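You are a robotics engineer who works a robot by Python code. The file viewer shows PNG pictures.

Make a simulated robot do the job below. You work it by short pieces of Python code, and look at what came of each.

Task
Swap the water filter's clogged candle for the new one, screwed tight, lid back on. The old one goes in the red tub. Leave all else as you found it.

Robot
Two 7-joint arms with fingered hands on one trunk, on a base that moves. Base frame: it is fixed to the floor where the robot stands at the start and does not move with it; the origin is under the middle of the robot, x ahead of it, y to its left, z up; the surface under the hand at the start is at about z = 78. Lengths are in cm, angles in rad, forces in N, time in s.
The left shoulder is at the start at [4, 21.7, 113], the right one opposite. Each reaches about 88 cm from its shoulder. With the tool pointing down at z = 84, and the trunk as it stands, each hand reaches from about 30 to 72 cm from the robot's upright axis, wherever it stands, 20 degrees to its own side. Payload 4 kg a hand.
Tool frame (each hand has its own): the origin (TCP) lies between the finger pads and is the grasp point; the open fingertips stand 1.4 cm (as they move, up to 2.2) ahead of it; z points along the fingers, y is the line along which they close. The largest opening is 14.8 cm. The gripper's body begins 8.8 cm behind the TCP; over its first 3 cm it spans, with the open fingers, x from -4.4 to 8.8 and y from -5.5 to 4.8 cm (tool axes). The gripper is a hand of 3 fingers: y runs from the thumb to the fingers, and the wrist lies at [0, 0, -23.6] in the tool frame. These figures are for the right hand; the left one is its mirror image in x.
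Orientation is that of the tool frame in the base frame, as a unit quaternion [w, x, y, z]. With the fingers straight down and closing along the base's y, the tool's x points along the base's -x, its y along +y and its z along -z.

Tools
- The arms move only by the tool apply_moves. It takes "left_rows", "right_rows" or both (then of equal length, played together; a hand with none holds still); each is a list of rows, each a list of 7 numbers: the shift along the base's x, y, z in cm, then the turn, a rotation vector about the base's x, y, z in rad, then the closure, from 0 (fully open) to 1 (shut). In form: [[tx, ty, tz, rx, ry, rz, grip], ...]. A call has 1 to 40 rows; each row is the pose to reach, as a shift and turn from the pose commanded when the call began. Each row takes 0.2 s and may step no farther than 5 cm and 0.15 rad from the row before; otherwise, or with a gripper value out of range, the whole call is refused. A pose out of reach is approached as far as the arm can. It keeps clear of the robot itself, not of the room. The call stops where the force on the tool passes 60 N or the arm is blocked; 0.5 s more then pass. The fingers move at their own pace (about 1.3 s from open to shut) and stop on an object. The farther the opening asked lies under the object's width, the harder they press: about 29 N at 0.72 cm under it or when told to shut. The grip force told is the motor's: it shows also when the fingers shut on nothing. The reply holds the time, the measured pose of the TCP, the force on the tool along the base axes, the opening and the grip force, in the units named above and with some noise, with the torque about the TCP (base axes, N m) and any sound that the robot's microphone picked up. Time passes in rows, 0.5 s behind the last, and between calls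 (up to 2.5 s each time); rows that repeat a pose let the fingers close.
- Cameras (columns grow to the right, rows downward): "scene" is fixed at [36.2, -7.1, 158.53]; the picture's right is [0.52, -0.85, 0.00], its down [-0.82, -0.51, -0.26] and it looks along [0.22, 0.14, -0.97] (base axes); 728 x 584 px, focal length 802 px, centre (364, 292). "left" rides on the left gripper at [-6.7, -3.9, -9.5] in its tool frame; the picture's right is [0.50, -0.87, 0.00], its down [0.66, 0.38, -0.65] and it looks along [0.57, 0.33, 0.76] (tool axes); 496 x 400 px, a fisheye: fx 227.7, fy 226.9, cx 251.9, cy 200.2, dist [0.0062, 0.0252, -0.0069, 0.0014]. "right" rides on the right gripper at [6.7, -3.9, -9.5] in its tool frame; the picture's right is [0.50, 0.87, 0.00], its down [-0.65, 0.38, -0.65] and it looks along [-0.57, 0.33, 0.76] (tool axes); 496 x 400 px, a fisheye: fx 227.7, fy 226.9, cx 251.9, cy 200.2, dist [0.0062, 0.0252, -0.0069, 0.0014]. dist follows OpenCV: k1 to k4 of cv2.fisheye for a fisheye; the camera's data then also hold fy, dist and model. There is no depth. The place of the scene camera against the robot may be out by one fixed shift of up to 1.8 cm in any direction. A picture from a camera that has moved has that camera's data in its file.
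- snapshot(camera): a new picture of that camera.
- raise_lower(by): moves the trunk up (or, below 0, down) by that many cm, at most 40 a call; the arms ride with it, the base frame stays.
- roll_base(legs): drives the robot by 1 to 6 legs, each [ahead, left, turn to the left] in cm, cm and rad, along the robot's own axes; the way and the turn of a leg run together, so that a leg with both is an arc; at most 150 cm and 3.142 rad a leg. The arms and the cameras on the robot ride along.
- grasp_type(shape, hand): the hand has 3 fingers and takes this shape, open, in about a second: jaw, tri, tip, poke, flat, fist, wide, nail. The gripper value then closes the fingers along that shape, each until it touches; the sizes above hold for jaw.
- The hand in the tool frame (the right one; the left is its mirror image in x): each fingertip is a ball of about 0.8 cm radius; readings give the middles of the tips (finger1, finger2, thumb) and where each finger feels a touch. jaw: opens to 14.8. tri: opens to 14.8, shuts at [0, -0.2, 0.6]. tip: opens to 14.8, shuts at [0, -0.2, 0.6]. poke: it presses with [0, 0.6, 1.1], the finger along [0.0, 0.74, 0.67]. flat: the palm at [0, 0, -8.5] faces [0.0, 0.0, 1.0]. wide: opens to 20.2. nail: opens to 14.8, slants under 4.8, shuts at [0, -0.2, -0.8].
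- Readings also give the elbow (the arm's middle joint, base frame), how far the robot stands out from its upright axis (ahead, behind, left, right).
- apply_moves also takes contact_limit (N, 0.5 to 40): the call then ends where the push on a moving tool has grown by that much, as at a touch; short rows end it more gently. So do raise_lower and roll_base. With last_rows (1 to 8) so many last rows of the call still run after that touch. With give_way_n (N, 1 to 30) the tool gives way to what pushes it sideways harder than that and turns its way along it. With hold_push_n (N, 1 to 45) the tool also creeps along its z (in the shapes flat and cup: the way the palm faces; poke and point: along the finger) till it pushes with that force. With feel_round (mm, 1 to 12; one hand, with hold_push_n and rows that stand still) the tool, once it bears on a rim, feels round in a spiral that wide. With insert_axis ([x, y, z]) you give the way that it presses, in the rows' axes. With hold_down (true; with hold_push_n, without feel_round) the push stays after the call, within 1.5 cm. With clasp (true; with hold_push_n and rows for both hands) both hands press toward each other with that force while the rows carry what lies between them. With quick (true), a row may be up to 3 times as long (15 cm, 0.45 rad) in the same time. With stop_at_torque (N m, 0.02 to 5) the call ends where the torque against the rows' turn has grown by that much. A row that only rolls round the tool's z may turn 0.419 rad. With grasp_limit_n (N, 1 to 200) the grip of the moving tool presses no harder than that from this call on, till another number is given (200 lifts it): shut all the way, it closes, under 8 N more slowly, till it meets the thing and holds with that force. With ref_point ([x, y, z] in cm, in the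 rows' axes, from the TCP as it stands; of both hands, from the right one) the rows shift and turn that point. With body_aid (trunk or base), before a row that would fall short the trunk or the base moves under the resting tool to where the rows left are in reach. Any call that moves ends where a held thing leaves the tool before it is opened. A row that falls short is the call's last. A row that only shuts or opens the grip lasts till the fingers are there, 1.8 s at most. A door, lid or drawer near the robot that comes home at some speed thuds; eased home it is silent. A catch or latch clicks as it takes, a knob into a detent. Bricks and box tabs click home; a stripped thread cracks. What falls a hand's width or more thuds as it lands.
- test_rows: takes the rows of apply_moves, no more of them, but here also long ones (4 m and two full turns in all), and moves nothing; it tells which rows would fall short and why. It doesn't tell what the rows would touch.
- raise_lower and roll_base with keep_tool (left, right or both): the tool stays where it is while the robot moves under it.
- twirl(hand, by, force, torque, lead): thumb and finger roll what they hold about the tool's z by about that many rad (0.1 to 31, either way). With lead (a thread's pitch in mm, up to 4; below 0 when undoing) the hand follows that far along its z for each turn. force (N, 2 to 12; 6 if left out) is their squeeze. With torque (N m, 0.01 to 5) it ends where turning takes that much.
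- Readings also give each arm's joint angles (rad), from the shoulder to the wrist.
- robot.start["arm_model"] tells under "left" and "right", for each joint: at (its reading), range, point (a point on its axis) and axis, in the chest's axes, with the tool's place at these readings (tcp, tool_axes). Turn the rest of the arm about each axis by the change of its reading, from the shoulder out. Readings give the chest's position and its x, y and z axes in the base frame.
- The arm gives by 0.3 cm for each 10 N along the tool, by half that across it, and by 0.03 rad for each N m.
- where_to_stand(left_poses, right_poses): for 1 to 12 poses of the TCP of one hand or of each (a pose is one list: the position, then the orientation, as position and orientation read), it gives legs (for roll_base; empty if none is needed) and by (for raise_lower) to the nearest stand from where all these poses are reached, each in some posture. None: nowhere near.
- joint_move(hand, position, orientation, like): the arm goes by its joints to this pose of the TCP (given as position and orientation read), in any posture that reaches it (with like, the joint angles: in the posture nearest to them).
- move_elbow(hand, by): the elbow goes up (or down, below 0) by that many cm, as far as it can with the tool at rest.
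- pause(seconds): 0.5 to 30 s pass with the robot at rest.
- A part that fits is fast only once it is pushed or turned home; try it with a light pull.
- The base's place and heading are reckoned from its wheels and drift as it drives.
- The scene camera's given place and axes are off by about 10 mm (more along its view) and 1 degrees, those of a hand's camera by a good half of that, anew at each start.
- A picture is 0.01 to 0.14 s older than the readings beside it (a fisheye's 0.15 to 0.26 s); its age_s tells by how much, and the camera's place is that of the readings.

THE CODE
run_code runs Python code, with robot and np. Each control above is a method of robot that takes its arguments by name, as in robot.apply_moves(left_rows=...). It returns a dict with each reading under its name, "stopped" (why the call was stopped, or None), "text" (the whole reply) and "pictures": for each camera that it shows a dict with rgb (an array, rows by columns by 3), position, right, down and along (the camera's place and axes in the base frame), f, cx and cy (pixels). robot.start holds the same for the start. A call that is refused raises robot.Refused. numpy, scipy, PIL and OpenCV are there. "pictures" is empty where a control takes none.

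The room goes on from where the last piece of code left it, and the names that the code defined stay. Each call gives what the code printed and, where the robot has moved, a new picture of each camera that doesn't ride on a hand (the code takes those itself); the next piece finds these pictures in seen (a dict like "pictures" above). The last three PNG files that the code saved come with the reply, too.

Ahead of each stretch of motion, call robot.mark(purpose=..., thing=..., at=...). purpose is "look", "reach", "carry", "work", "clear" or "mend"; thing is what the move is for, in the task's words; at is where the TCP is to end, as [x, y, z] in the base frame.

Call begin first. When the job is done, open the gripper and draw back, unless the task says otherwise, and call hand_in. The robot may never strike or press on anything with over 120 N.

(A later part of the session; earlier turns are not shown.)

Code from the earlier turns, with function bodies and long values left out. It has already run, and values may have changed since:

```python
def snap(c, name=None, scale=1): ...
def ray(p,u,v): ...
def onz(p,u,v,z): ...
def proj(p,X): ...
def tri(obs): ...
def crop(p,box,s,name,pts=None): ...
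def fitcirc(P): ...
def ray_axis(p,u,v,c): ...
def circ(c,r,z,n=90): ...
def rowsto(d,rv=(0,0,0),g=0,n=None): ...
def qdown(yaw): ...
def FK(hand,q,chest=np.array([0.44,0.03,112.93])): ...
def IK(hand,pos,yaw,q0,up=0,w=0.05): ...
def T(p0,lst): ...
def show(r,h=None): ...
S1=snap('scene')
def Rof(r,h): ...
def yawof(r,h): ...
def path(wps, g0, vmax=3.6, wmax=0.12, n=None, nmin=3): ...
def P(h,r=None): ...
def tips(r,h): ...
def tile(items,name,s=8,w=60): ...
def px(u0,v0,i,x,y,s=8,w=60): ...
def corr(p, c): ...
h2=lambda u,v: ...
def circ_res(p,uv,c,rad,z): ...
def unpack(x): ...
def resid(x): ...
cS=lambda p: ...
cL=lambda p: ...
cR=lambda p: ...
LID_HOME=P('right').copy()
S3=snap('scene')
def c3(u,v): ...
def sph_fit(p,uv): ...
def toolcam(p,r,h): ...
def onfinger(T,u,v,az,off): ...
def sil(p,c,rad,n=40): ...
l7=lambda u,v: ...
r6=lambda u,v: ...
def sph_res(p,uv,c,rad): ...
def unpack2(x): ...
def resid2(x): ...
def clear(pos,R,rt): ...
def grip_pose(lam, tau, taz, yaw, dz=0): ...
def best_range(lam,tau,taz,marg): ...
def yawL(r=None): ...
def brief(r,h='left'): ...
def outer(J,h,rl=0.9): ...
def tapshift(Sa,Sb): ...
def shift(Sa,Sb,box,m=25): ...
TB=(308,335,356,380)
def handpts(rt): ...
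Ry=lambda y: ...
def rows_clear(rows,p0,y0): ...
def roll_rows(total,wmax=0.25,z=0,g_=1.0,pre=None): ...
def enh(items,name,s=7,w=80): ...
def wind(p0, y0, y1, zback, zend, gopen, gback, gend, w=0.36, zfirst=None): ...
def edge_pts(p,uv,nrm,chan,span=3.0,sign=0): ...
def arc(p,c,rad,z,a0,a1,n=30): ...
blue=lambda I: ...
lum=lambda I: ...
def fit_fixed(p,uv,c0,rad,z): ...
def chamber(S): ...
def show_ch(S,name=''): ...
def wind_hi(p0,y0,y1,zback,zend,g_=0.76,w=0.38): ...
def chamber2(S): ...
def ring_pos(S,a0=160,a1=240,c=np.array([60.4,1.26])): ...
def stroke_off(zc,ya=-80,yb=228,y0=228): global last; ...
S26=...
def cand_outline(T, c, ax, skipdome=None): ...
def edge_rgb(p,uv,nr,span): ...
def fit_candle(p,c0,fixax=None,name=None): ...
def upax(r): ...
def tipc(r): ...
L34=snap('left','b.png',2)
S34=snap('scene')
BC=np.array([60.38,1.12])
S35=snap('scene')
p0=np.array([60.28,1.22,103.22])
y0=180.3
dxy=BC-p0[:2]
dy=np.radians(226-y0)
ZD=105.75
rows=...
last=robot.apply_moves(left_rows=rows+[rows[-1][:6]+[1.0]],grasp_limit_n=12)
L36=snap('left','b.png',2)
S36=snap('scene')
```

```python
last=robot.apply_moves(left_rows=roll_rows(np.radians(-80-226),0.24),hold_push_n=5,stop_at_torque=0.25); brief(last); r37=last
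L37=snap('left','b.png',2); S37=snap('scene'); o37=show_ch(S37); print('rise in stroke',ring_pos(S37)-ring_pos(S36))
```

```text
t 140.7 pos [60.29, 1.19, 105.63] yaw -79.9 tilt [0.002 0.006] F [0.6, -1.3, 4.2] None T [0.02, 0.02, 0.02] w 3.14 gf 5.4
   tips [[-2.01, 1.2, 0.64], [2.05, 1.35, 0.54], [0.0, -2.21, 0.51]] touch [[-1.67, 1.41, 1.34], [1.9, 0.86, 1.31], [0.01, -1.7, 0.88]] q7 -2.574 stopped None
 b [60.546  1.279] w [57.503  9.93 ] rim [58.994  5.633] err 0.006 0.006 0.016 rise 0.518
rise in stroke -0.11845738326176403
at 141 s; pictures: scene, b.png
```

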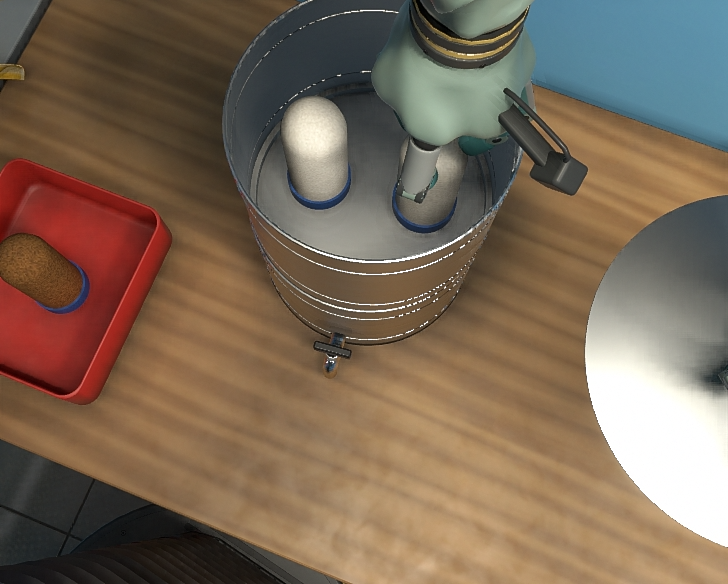

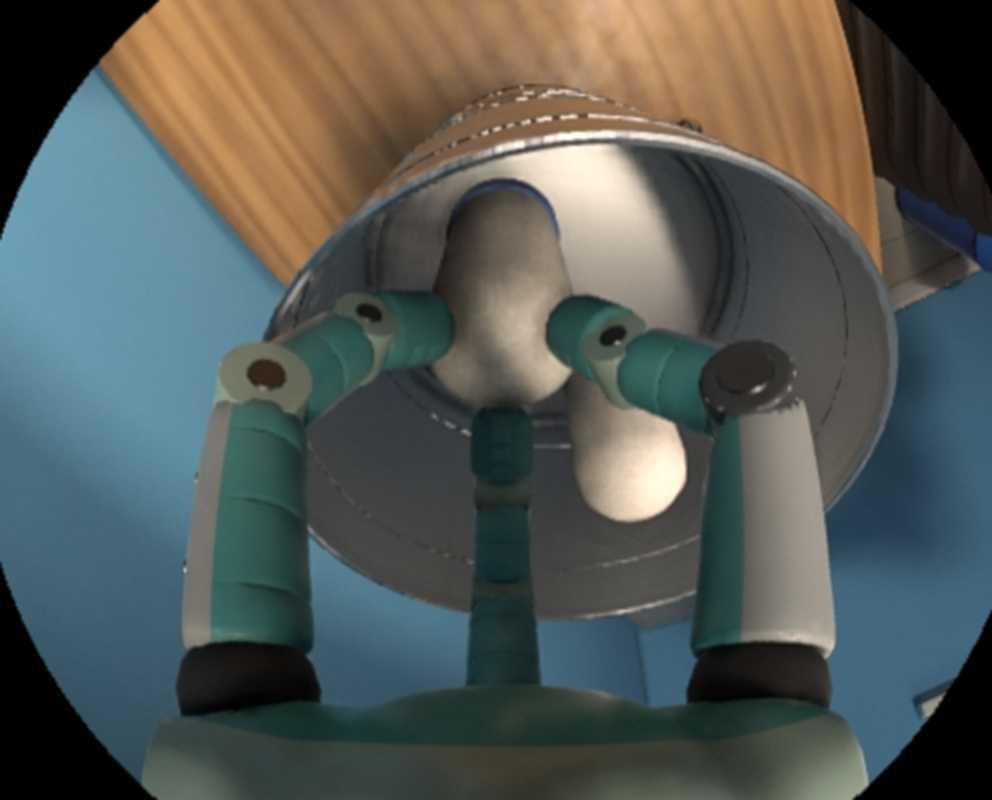

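```python
def stroke_on(zc,ya=226,yb=-80,tq=0.25,w=0.26):
    global last
    y0=yawL(); y0=y0+360 if y0<-100 else y0
    p0=P('left').copy(); p0[2]-=0.2; p0[:2]=(p0[:2]+BC)/2
    rows=wind_hi(p0,y0,ya,107.3,zc,g_=0.745); print('min clear %.2f'%rows_clear(rows,p0,y0).min())
    robot.mark(purpose='work',thing='new candle',at=[*BC,zc])
    last=robot.apply_moves(left_rows=rows+[rows[-1][:6]+[1.0]],grasp_limit_n=12); brief(last)
    Sa=snap('scene'); show_ch(Sa)
    if last['stopped'] is None and last.get('left_touch') and all(t is not None for t in last['left_touch']):
        last=robot.apply_moves(left_rows=roll_rows(np.radians(yb-ya),w),hold_push_n=5,stop_at_torque=tq); brief(last)
        Lb=snap('left','b.png',2); Sb=snap('scene'); show_ch(Sb); dz=ring_pos(Sb)-ring_pos(Sa); print('rise in stroke',dz)
        return last['stopped'] is None and dz<-0.11
    return False
BC=np.array([60.38,1.15])
if stroke_on(105.75): stroke_on(105.6)
```

```text
min clear 0.53
t 146.5 pos [60.42, 1.11, 105.9] yaw -134.2 tilt [0.003 0.003] F [0.2, -0.9, 2.9] None T [-0.03, -0.01, -0.01] w 2.91 gf 5.2
   tips [[-1.96, 1.12, 0.65], [1.9, 1.12, 0.61], [0.03, -2.09, 0.55]] touch [[-1.56, 1.04, 1.41], [1.93, 0.8, 1.41], [-0.13, -1.67, 0.91]] q7 2.745 stopped None
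 b [60.547  1.277] w [57.503  9.928] rim [58.998  5.629] err 0.006 0.007 0.021 rise 0.505
t 151.7 pos [60.42, 1.19, 105.8] yaw -80.0 tilt [0.001 0.004] F [1.5, 1.4, 5.0] None T [0.06, -0.07, 0.03] w 2.85 gf 5.4
   tips [[-1.66, 1.29, 0.58], [1.81, 0.79, 0.49], [0.02, -1.88, 0.48]] touch [[-1.65, 0.91, 1.46], [1.58, 0.87, 1.43], [0.02, -1.57, 0.97]] q7 -2.585 stopped None
 b [60.498  1.258] w [57.503  9.929] rim [58.995  5.629] err 0.006 0.007 0.017 rise 0.384
rise in stroke -0.13680908963152827
min clear 0.48
t 157.1 pos [60.28, 1.01, 105.72] yaw -133.9 tilt [0.002 0.001] F [-0.5, -0.9, 3.3] None T [-0.03, -0.04, -0.01] w 2.97 gf 5.3
   tips [[-1.93, 1.04, 0.59], [2.02, 1.17, 0.57], [0.0, -2.19, 0.64]] touch [[-1.54, 1.15, 1.37], [2.12, 0.75, 1.43], [0.01, -1.85, 1.0]] q7 2.761 stopped None
 b [60.499  1.26 ] w [57.504  9.928] rim [59.     5.626] err 0.005 0.007 0.02 rise 0.370
t 162.3 pos [60.36, 0.9, 105.55] yaw -79.9 tilt [-0.     0.006] F [0.7, 0.3, 6.0] None T [0.03, -0.12, 0.04] w 2.98 gf 5.0
   tips [[-1.83, 1.14, 0.5], [1.9, 1.15, 0.45], [0.02, -2.04, 0.5]] touch [[-1.66, 0.9, 1.43], [1.74, 0.95, 1.37], [-0.07, -1.6, 0.9]] q7 -2.581 stopped None
 b [60.45  1.24] w [57.506  9.924] rim [58.993  5.63 ] err 0.007 0.007 0.014 rise 0.261
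rise in stroke -0.13185498466544093
at 162 s; pictures: scene, b.png
```

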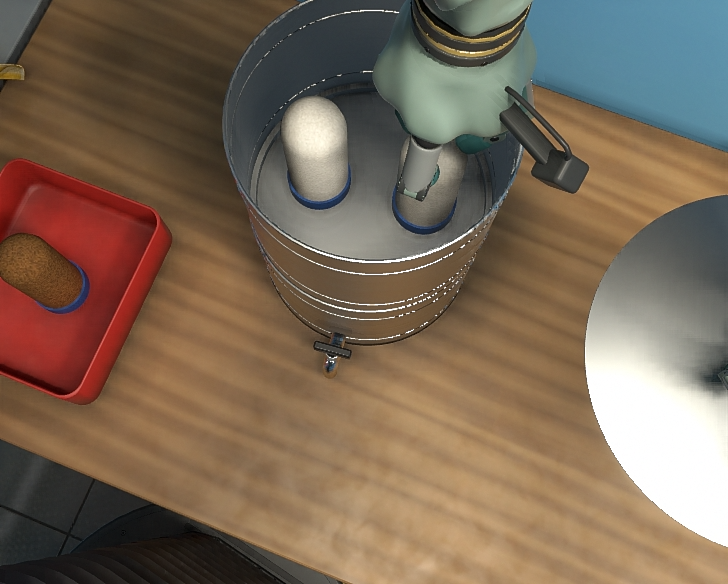

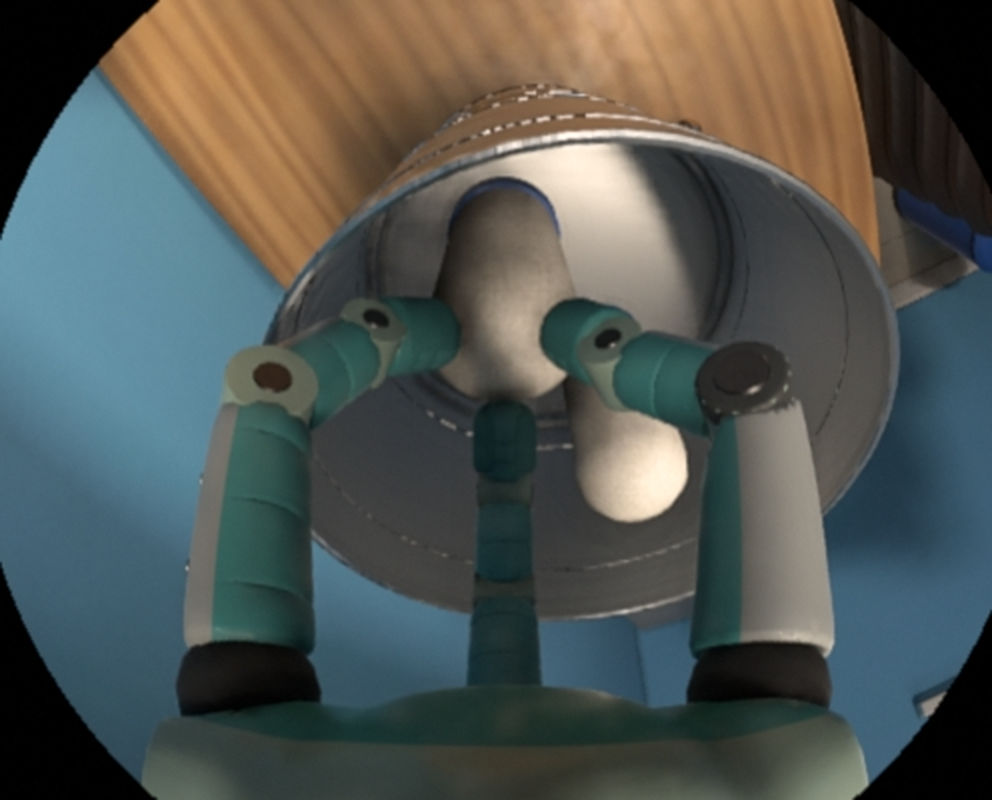

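```python
stroke_on(105.5,tq=0.18)
```

```text
min clear 0.45
t 168.1 pos [60.33, 0.94, 105.57] yaw -134.1 tilt [0.006 0.002] F [0.5, -0.4, 2.4] None T [-0.04, -0.03, -0.09] w 2.83 gf 5.3
   tips [[-1.81, 1.09, 0.61], [1.9, 1.15, 0.45], [0.02, -2.04, 0.5]] touch [[-1.57, 1.34, 1.41], [1.9, 0.85, 1.41], [0.09, -1.51, 0.84]] q7 2.765 stopped None
 b [60.451  1.238] w [57.505  9.925] rim [59.001  5.625] err 0.008 0.007 0.019 rise 0.233
t 173.3 pos [60.32, 1.08, 105.54] yaw -80.0 tilt [0.004 0.005] F [0.9, -1.9, 5.7] None T [-0.04, -0.05, 0.08] w 2.78 gf 4.4
   tips [[-1.78, 1.19, 0.6], [1.95, 1.06, 0.56], [0.02, -2.04, 0.5]] touch [[-1.71, 1.02, 1.42], [1.65, 0.83, 1.43], [0.01, -1.53, 1.03]] q7 -2.578 stopped None
 b [60.404  1.227] w [57.503  9.929] rim [58.992  5.631] err 0.005 0.007 0.015 rise 0.142
rise in stroke -0.13101009407766365
at 173 s; pictures: scene, b.png
```

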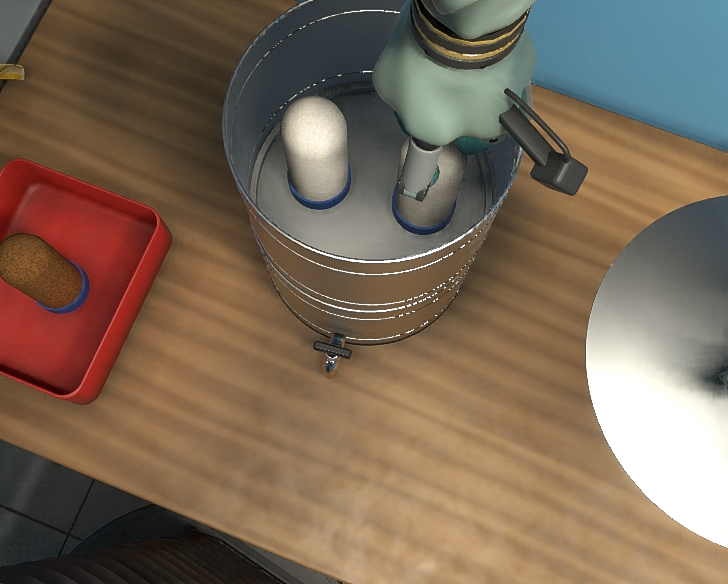

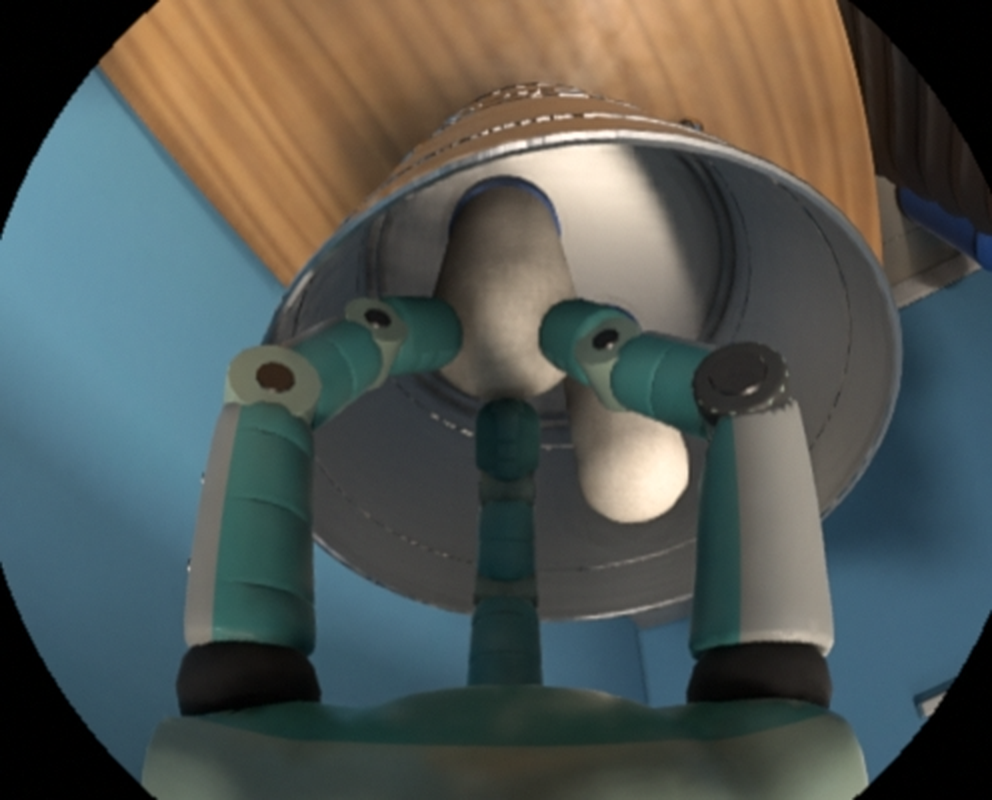

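```python
stroke_on(105.4,ya=205,yb=-84,tq=0.15,w=0.22)
S40=snap('scene')
```

```text
min clear 0.55
t 178.5 pos [60.29, 1.16, 105.19] yaw -155.3 tilt [ 0.002 -0.002] F [0.6, -0.4, 3.0] None T [-0.03, -0.04, 0.03] w 2.85 gf 4.9
   tips [[-2.0, 1.08, 0.6], [2.12, 1.12, 0.57], [0.04, -2.09, 0.58]] touch [[-1.73, 1.1, 1.39], [1.89, 1.07, 1.45], [0.01, -1.67, 0.96]] q7 2.396 stopped None
 b [60.404  1.227] w [57.503  9.928] rim [58.997  5.626] err 0.004 0.008 0.018 rise 0.128
t 184.9 pos [60.48, 1.22, 105.71] yaw -83.8 tilt [0.003 0.   ] F [2.4, 1.2, 5.2] None T [-0.01, -0.06, 0.06] w 2.58 gf 4.7
   tips [[-1.46, 1.28, 0.51], [1.49, 0.71, 0.44], [0.01, -1.67, 0.36]] touch [[-1.58, 0.76, 1.37], [1.14, 0.98, 1.19], [0.18, -1.65, 1.27]] q7 -2.642 stopped None
 b [60.368  1.209] w [57.502  9.929] rim [58.992  5.631] err 0.006 0.007 0.016 rise 0.038
rise in stroke -0.10037406525067345
at 185 s; pictures: scene, b.png
```

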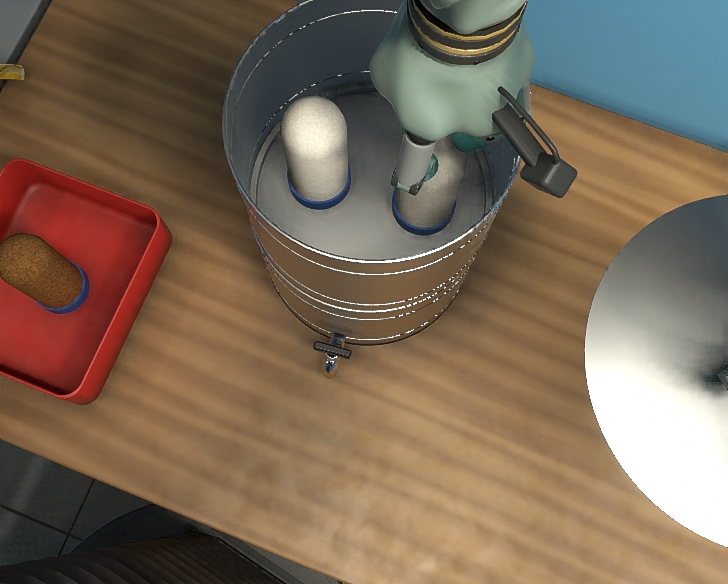

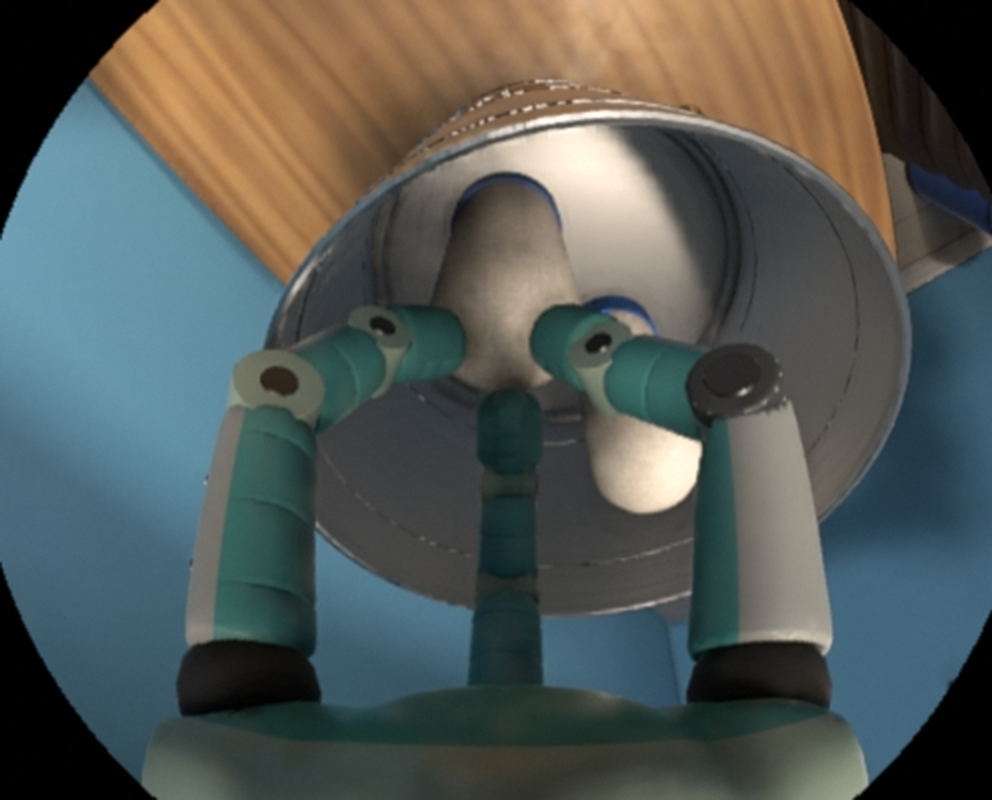

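```python
r40=last; L40=snap('left'); x40,f40=fit_candle(L40,[0.2,0.2,3.2],upax(last))
cw=P('left')+Rof(last,'left').apply(x40[:3]-[0.19,0.2,0.2]); print('candle',cw)
BC=np.array([60.38,1.15]); FC=np.array([59.03,5.61])
print([(y,clear(np.array([*BC,104.1]),Ry(y),[3.45]*3).min().round(2),clear(np.array([*BC,104.1]),Ry(y),[2.75]*3).min().round(2)) for y in (-18,-22,-26,-30,-35,-55,-60,-65,-70,-75)])
p0=np.array([60.44,1.2,105.47]); y0=-83.8; dxy=BC-p0[:2]; dy=np.radians(-28-y0); ZF=104.1
rows=[[0,0,0.4,0,0,0,0.76],[*dxy,0.7,0,0,0.12,0.76],[*dxy,0.8,0,0,0.265,0.76],[*dxy,0.8,0,0,0.41,0.70],[*dxy,0.6,0,0,0.555,0.70],[*dxy,0.2,0,0,0.70,0.645],[*dxy,-0.4,0,0,0.84,0.645],[*dxy,-1.0,0,0,dy-0.02,0.645],[*dxy,ZF-p0[2],0,0,dy,0.645]]
print(rows_clear(rows,p0,y0))
robot.mark(purpose='work',thing='new candle',at=[*BC,ZF])
last=robot.apply_moves(left_rows=rows+[rows[-1][:6]+[1.0]]*3,grasp_limit_n=29); brief(last); r41=last
L41=snap('left','b.png',2); S41=snap('scene'); o41=show_ch(S41)
```

```text
dome [-0.008  0.003  3.208] tilt [ 0.    -0.003] foot [-0.007 -0.024 12.827] med res 0.22 65
candle [ 60.314   1.002 102.701]
[(-18, np.float64(-0.06), np.float64(0.24)), (-22, np.float64(0.04), np.float64(0.33)), (-26, np.float64(0.15), np.float64(0.43)), (-30, np.float64(0.26), np.float64(0.54)), (-35, np.float64(0.42), np.float64(0.68)), (-55, np.float64(0.05), np.float64(0.43)), (-60, np.float64(-0.11), np.float64(0.27)), (-65, np.float64(-0.26), np.float64(0.13)), (-70, np.float64(-0.38), np.float64(0.01)), (-75, np.float64(-0.48), np.float64(-0.09))]
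[0.473 0.657 0.852 0.765 0.94  0.876 0.908 0.424 0.211]
t 188.5 pos [60.15, 1.02, 103.99] yaw -28.2 tilt [-0.009 -0.002] F [-0.6, -2.3, 0.2] [-0.57, -1.4, -0.12] T [-0.07, 0.0, 0.09] w 4.02 gf 28.8
   tips [[-2.56, 1.53, 0.51], [2.34, 1.26, 0.41], [-0.07, -2.56, 0.63]] touch [[-2.1, 1.25, 0.65], [1.73, 1.13, 0.58], [0.07, -2.21, 0.81]] q7 -1.662 stopped None
 b [60.37   1.211] w [57.502  9.929] rim [58.996  5.627] err 0.004 0.006 0.02 rise 0.035
at 188 s; pictures: scene, b.png
```

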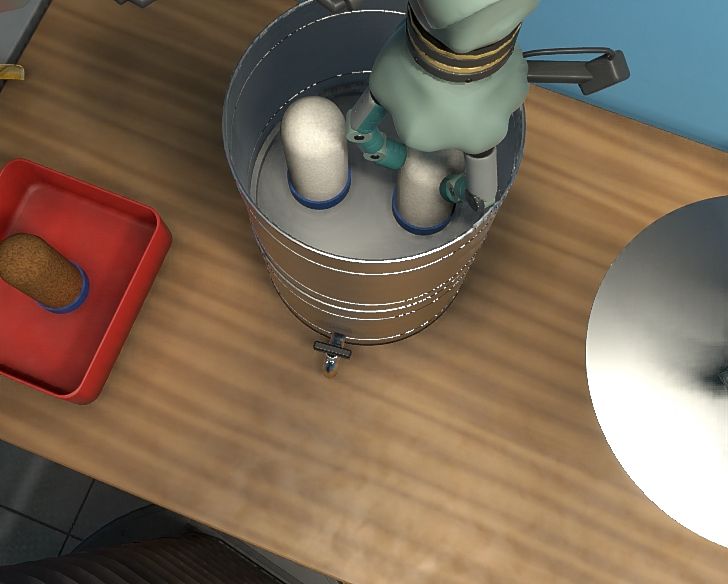

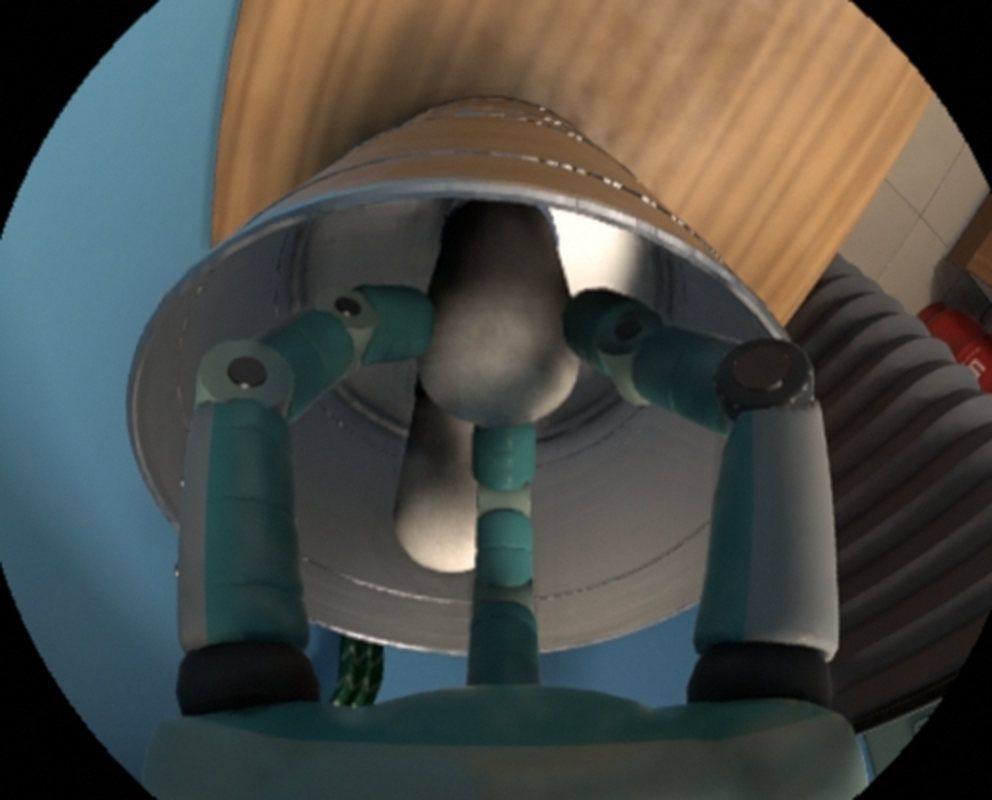

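```python
rows=[[0.08,0.06,0,0,0,-a,1.0] for a in np.r_[0,0,np.arange(1,14)*0.042]]
last=robot.apply_moves(left_rows=rows,hold_push_n=10,stop_at_torque=0.34); brief(last); r42=last
L42=snap('left','b.png',2); S42=snap('scene'); o42=show_ch(S42); print(ring_pos(S42)-ring_pos(S41),'tap',shift(S3,S42,TB))
```

```text
t 192.5 pos [60.3, 1.24, 104.04] yaw -46.3 tilt [-0.009 -0.005] F [-2.7, -0.8, 2.4] None T [-0.06, 0.08, 0.31] w 4.02 gf 29.4
   tips [[-2.38, 1.58, 0.49], [2.34, 1.23, 0.52], [-0.03, -2.72, 0.58]] touch [[-2.13, 1.22, 0.63], [1.87, 1.14, 0.61], [0.1, -2.33, 0.7]] q7 -1.981 stopped stopped in row 12 (left hand): the torque grew by the amount asked; the commanded pose is now the measured one
    stopped in row 12 (left hand): the torque grew by the amount asked; the commanded pose is now the measured one
 b [60.368  1.213] w [57.505  9.933] rim [58.995  5.632] err 0.004 0.007 0.018 rise 0.038
-0.0013759817894710563 tap (np.float32(0.1), np.float32(-0.0), 0.97)
at 193 s; pictures: scene, b.png
```

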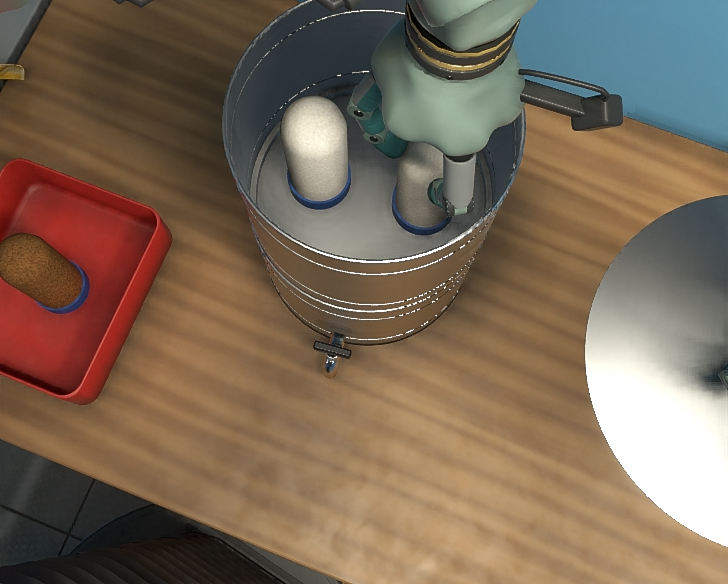

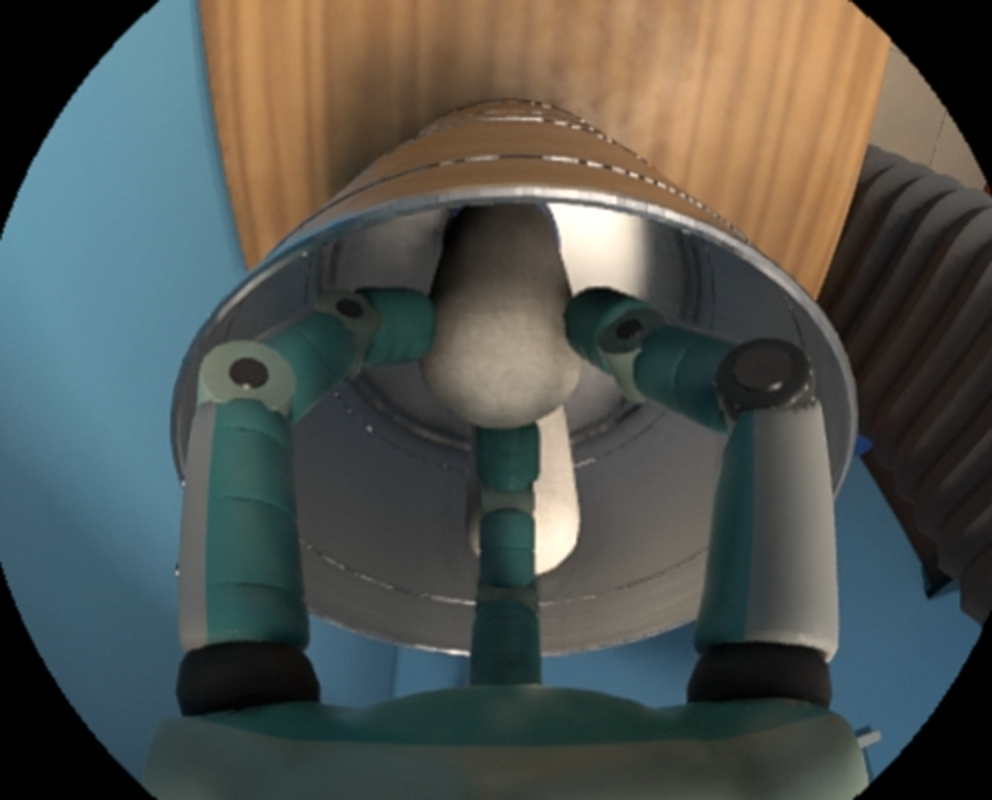

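```python
rows=[[0,0,0,0,0,-a,1.0] for a in np.r_[0,np.arange(1,9)*0.032]]
last=robot.apply_moves(left_rows=rows,hold_push_n=12,stop_at_torque=0.26); brief(last); r43=last
L43=snap('left','b.png',2); S43=snap('scene'); o43=show_ch(S43); print(ring_pos(S43)-ring_pos(S41),'tap',shift(S3,S43,TB))
enh([(L41,212,135),(L42,212,135),(L43,212,135)],'a.png',s=6)
```

```text
t 193.8 pos [60.33, 1.23, 104.05] yaw -47.5 tilt [-0.011 -0.006] F [-2.6, -0.9, 2.2] None T [-0.02, 0.05, 0.48] w 4.02 gf 29.3
   tips [[-2.38, 1.58, 0.49], [2.34, 1.23, 0.52], [-0.03, -2.72, 0.58]] touch [[-2.12, 1.25, 0.54], [1.92, 1.0, 0.61], [0.06, -2.26, 0.72]] q7 -2.011 stopped stopped in row 4 (left hand): the torque grew by the amount asked; the commanded pose is now the measured one
    stopped in row 4 (left hand): the torque grew by the amount asked; the commanded pose is now the measured one
 b [60.368  1.213] w [57.506  9.933] rim [58.995  5.634] err 0.006 0.009 0.02 rise 0.036
-0.0005700960940304561 tap (np.float32(0.1), np.float32(-0.0), 0.97)
at 194 s; pictures: scene, b.png, a.png
```

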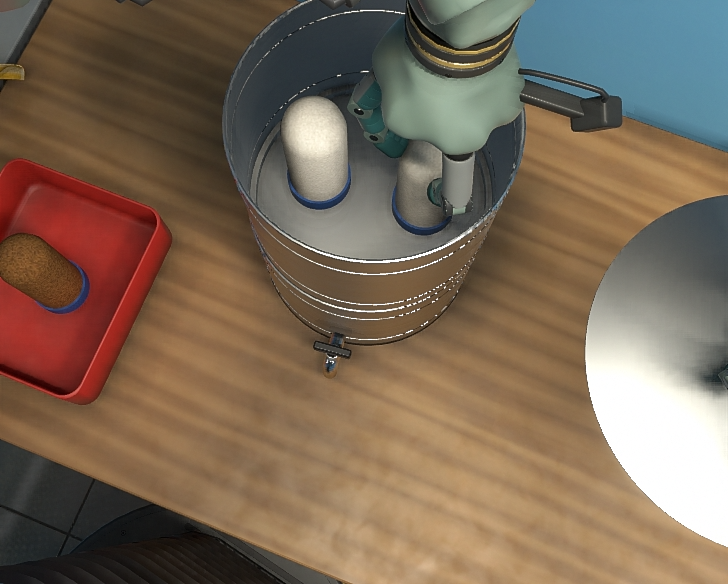

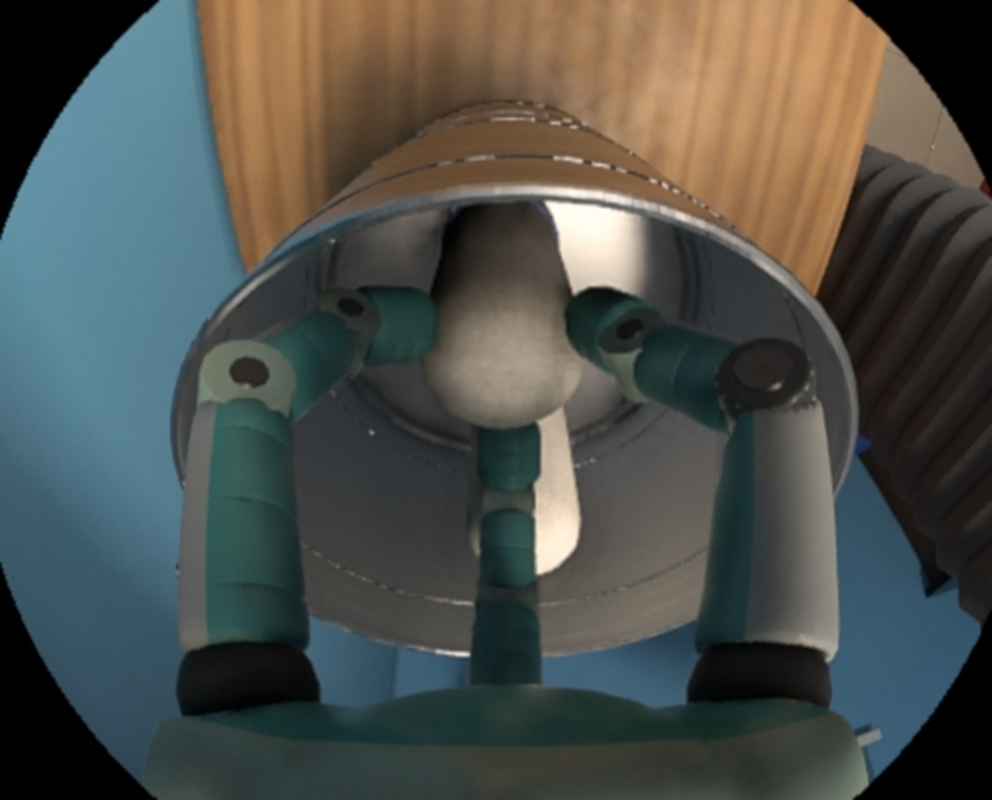

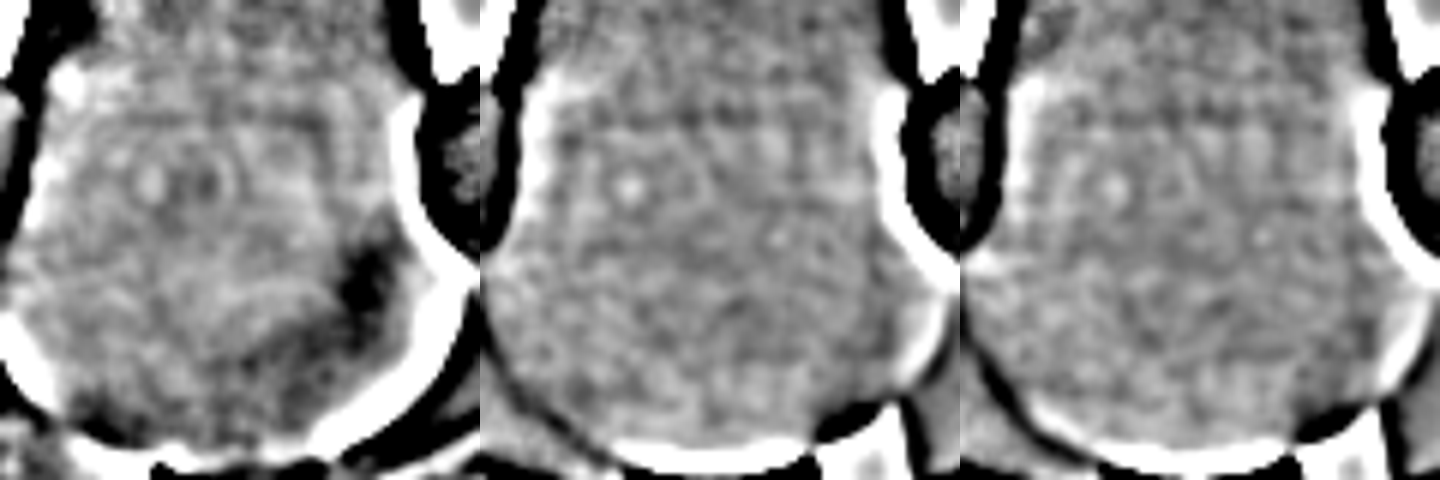

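```python
p0=P('left'); tgt=np.array([42.0,24.0,114.0]); d=tgt-p0; dy=np.radians(0-yawL())
robot.mark(purpose='clear',thing='new candle',at=tgt.tolist())
rows=[[0,0,0,0,0,0,0.65],[0,0,0.6,0,0,0.03,0.65]]+[[r_[0],r_[1],r_[2]+0.6,0,0,r_[5]+0.03,r_[6]] for r_ in path([[0,0,3.0,0,0,0,0.65],[-1.5,2,6.5,0,0,0.05,0.6],[d[0]*0.5,d[1]*0.5,9,0,0,dy*0.5,0.3],[d[0],d[1],d[2]-0.6,0,0,dy-0.03,0]],0.65)]
print(len(rows),rows_clear(rows[:7],p0,yawL()))
last=robot.apply_moves(left_rows=rows); brief(last); brief(last,'right'); r44=last
S44=snap('scene'); o44=show_ch(S44); R44=snap('right','b.png',2); crop(S44,(200,0,550,300),3,'a.png')
```

```text
14 [0.438 0.654 0.847 1.799 4.328 5.45  4.712]
t 198.6 pos [42.09, 24.05, 113.94] yaw -0.8 tilt [-0.    -0.008] F [-0.2, -0.1, -0.2] None T [0.03, -0.01, 0.0] w 14.8 gf 0.0
   tips [[-7.03, 4.13, 0.54], [7.19, 4.05, 0.61], [-0.02, -8.14, 0.59]] touch None q7 -1.012 stopped None
t 198.6 pos [56.01, -23.19, 114.46]  tilt [-0.002  0.   ] F [-0.4, -0.2, -2.7] None T [0.01, 0.0, 0.02] w 2.56 gf 21.8
   tips [[1.74, 1.09, 0.49], [-1.44, 0.88, 0.49], [-0.06, -2.04, 0.51]] touch [[1.51, 0.87, 0.61], [-1.11, 0.58, 0.65], [0.06, -1.69, 0.57]] q7 1.627 stopped None
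 b [60.369  1.215] w [57.507  9.932] rim [59.001  5.628] err 0.004 0.009 0.014 rise 0.021
at 199 s; pictures: scene, b.png, a.png
```

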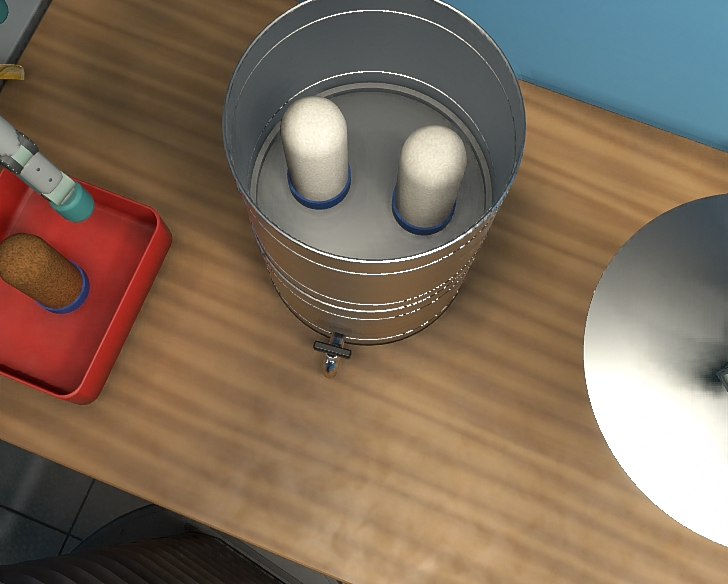

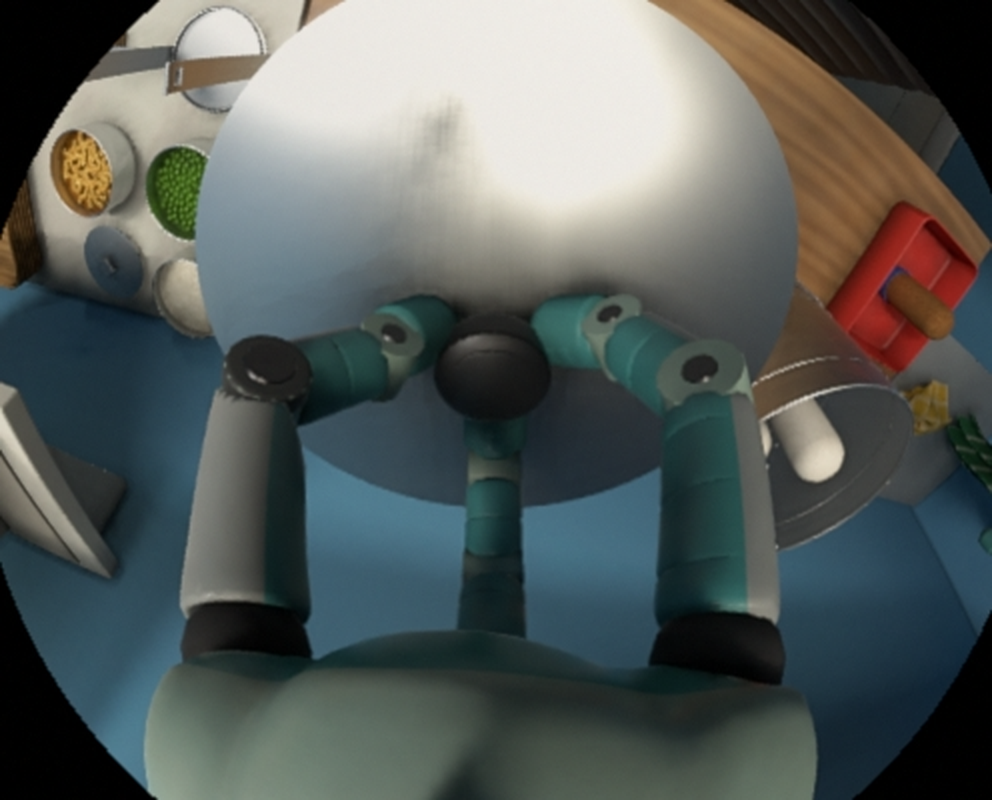

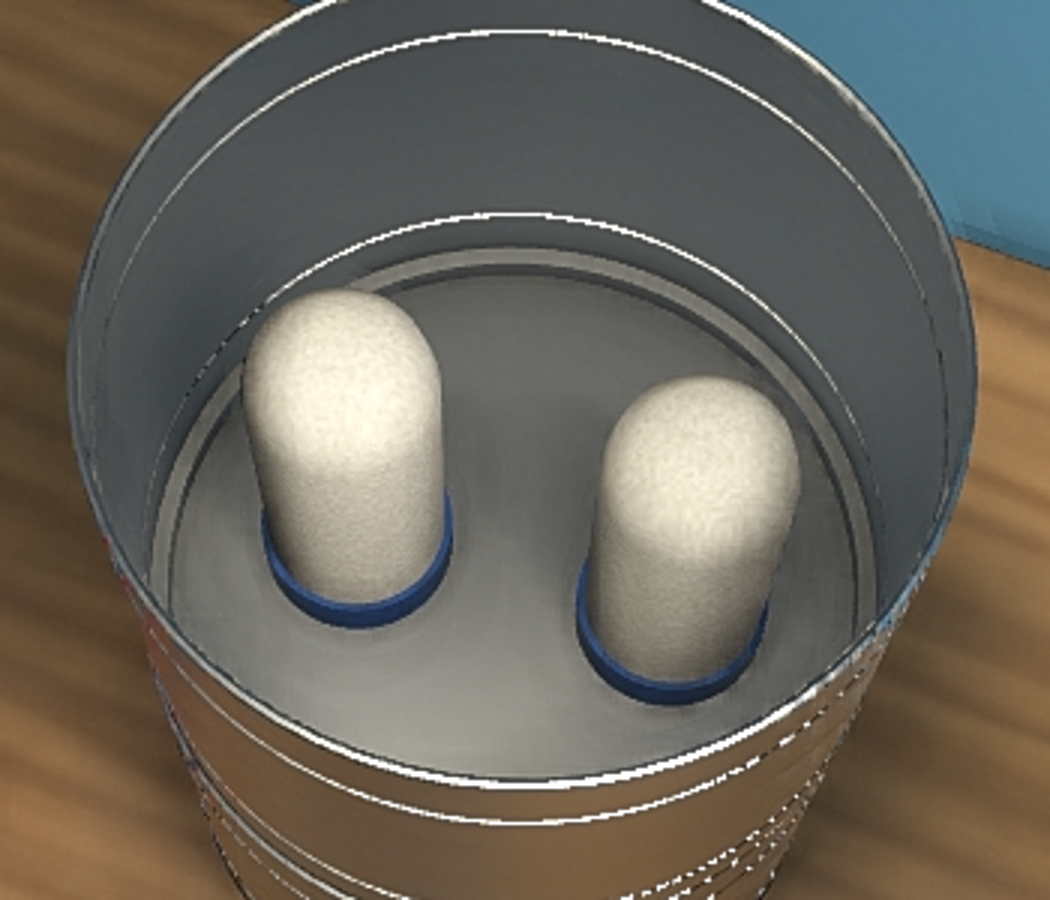

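```python
home=LID_HOME+np.array([0.15,-0.05,0]); tgt=home+[0,0,2.6]; d=tgt-P('right')
robot.mark(purpose='carry',thing='filter lid',at=home.tolist())
rows=path([[d[0]*0.9,d[1]*0.9,-0.3,0,0,0,1],[*d,0,0,0,1]],1,vmax=3.2)
last=robot.apply_moves(right_rows=rows); brief(last,'right'); r45=last
S45=snap('scene'); R45=snap('right','b.png',2); L45=snap('left')
def lidfit(S,z,c=np.array([59.0,5.63]),a0=65,a1=235):
    p=cS(S)
    for sp in (5,2.5,2.5):
        uv,nr=arc(p,c,10.626,z,a0,a1,120); E,W=edge_rgb(S,uv,nr,sp); c,b,e=fit_fixed(p,E,c,10.626,z)
    return c,b,e
print('start',lidfit(S1,106.94,np.array([58.88,5.68])),'bare rim then',chamber(S3)['rim'],'now',o44['rim'])
zl=106.94+P('right')[2]-LID_HOME[2]+0.1
for z in (zl-0.15,zl,zl+0.15): print(z,lidfit(S45,z))
c,_,_=lidfit(S45,zl)
crop(S45,(200,0,550,300),3,'a.png',proj(cS(S45),circ(c,10.626,zl)))
```

```text
t 202.5 pos [59.26, 5.76, 112.21]  tilt [-0.002  0.   ] F [0.0, -0.4, -2.2] None T [-0.01, -0.04, 0.03] w 2.56 gf 22.1
   tips [[1.74, 1.09, 0.49], [-1.44, 0.88, 0.49], [-0.06, -2.04, 0.51]] touch [[1.5, 0.97, 0.65], [-1.19, 0.67, 0.7], [0.11, -1.73, 0.5]] q7 1.773 stopped None
start (array([58.871,  5.684]), np.float64(-0.0004350107894879329), np.float64(0.007840354999571808)) bare rim then [58.846  5.68 ] now [59.001  5.628]
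109.35999999999997 (array([59.2  ,  5.871]), np.float64(0.00015077159840615195), np.float64(0.012788863734984446))
109.50999999999998 (array([59.167,  5.812]), np.float64(-0.0004422415280371794), np.float64(0.00691754597968508))
109.65999999999998 (array([59.136,  5.76 ]), np.float64(-0.00038646515141493865), np.float64(0.012532234570652001))
at 202 s; pictures: scene, b.png, a.png
```

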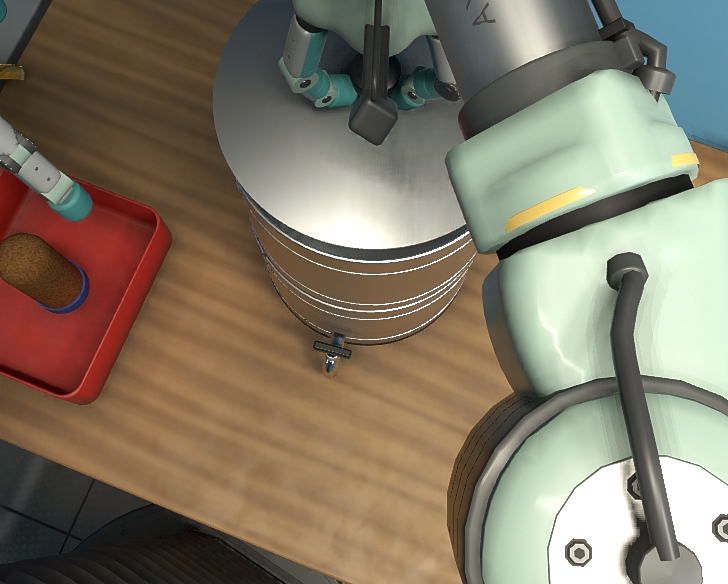

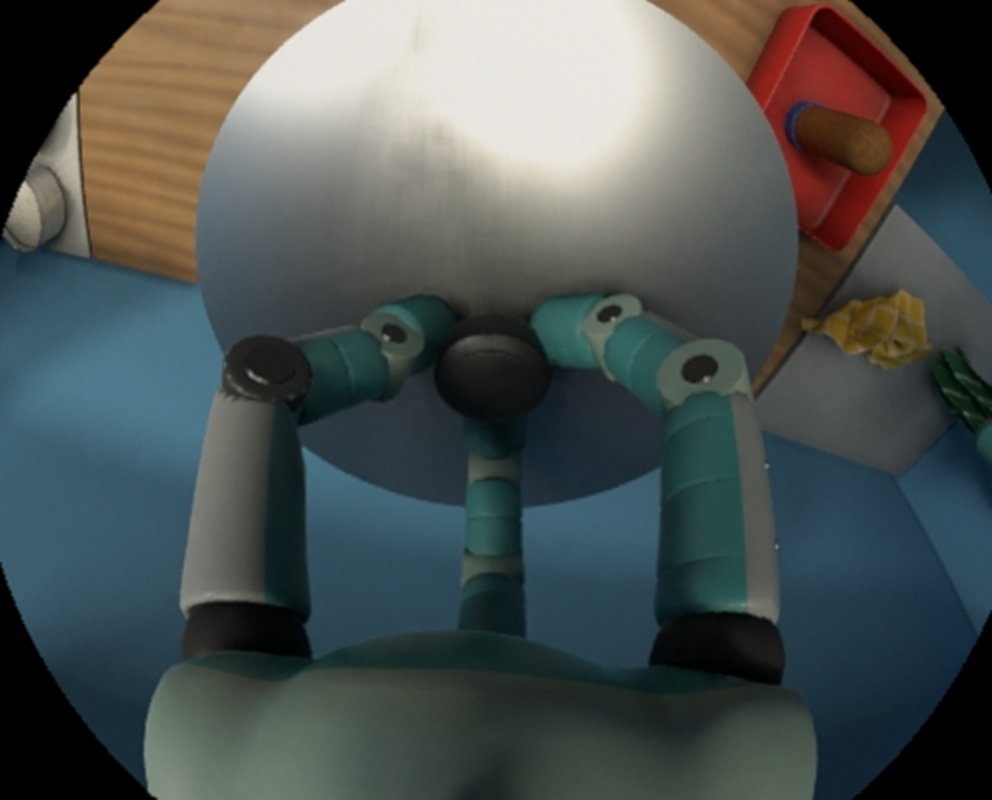

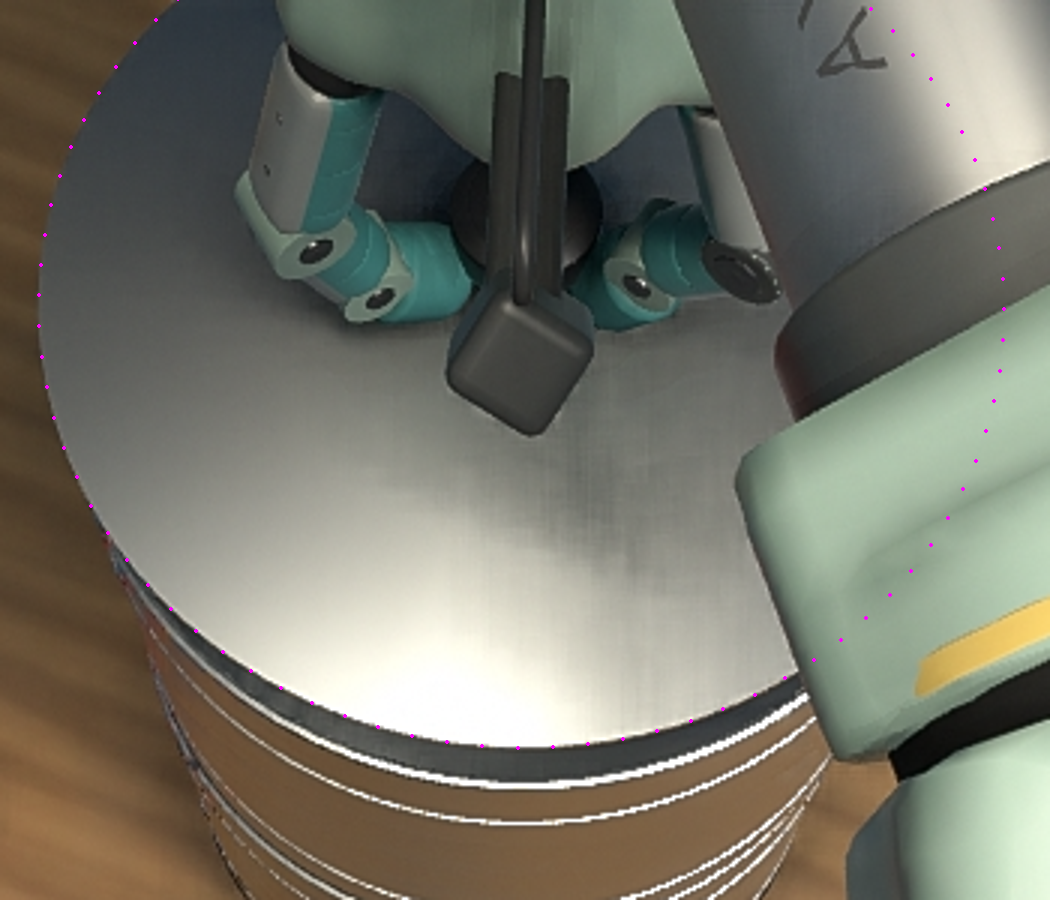

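```python
rows=[[-0.12*min(1,i+0.6),-0.17*min(1,i+0.6),-z,0,0,0,1.0] for i,z in enumerate((0.4,0.9,1.3,1.65,1.95,2.2,2.4,2.55,2.7,2.85,3.0,3.15,3.3))]
last=robot.apply_moves(right_rows=rows,contact_limit=6); brief(last,'right'); r46=last
S46=snap('scene'); R46=snap('right','b.png',2)
for z in (106.8,106.94,107.1,107.3): print(z,lidfit(S46,z))
crop(S46,(200,0,550,300),3,'a.png')
```

```text
t 205.8 pos [59.14, 5.49, 109.47]  tilt [0.002 0.004] F [0.5, 0.5, -1.6] None T [0.04, -0.02, 0.04] w 2.55 gf 22.2
   tips [[1.74, 1.09, 0.49], [-1.44, 0.88, 0.49], [-0.06, -2.04, 0.51]] touch [[1.48, 0.85, 0.58], [-1.09, 0.63, 0.54], [0.13, -1.72, 0.53]] q7 1.834 stopped stopped in row 13 (right hand): the force on the tool changed by as much as was asked; the commanded pose now lies on the row's line, as far along as the tool got
    stopped in row 13 (right hand): the force on the tool changed by as much as was asked; the commanded pose now lies on the row's line, as far along as the tool got
106.8 (array([59.055,  5.544]), np.float64(-0.00014895443638085482), np.float64(0.0069309357304465635))
106.94 (array([59.025,  5.49 ]), np.float64(0.0001695650193802578), np.float64(0.007126974666334718))
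107.1 (array([58.992,  5.432]), np.float64(-0.0004455959317315461), np.float64(0.013114461106814801))
107.3 (array([58.948,  5.362]), np.float64(-0.007170044359051886), np.float64(0.014252706253486735))
at 206 s; pictures: scene, b.png, a.png
```

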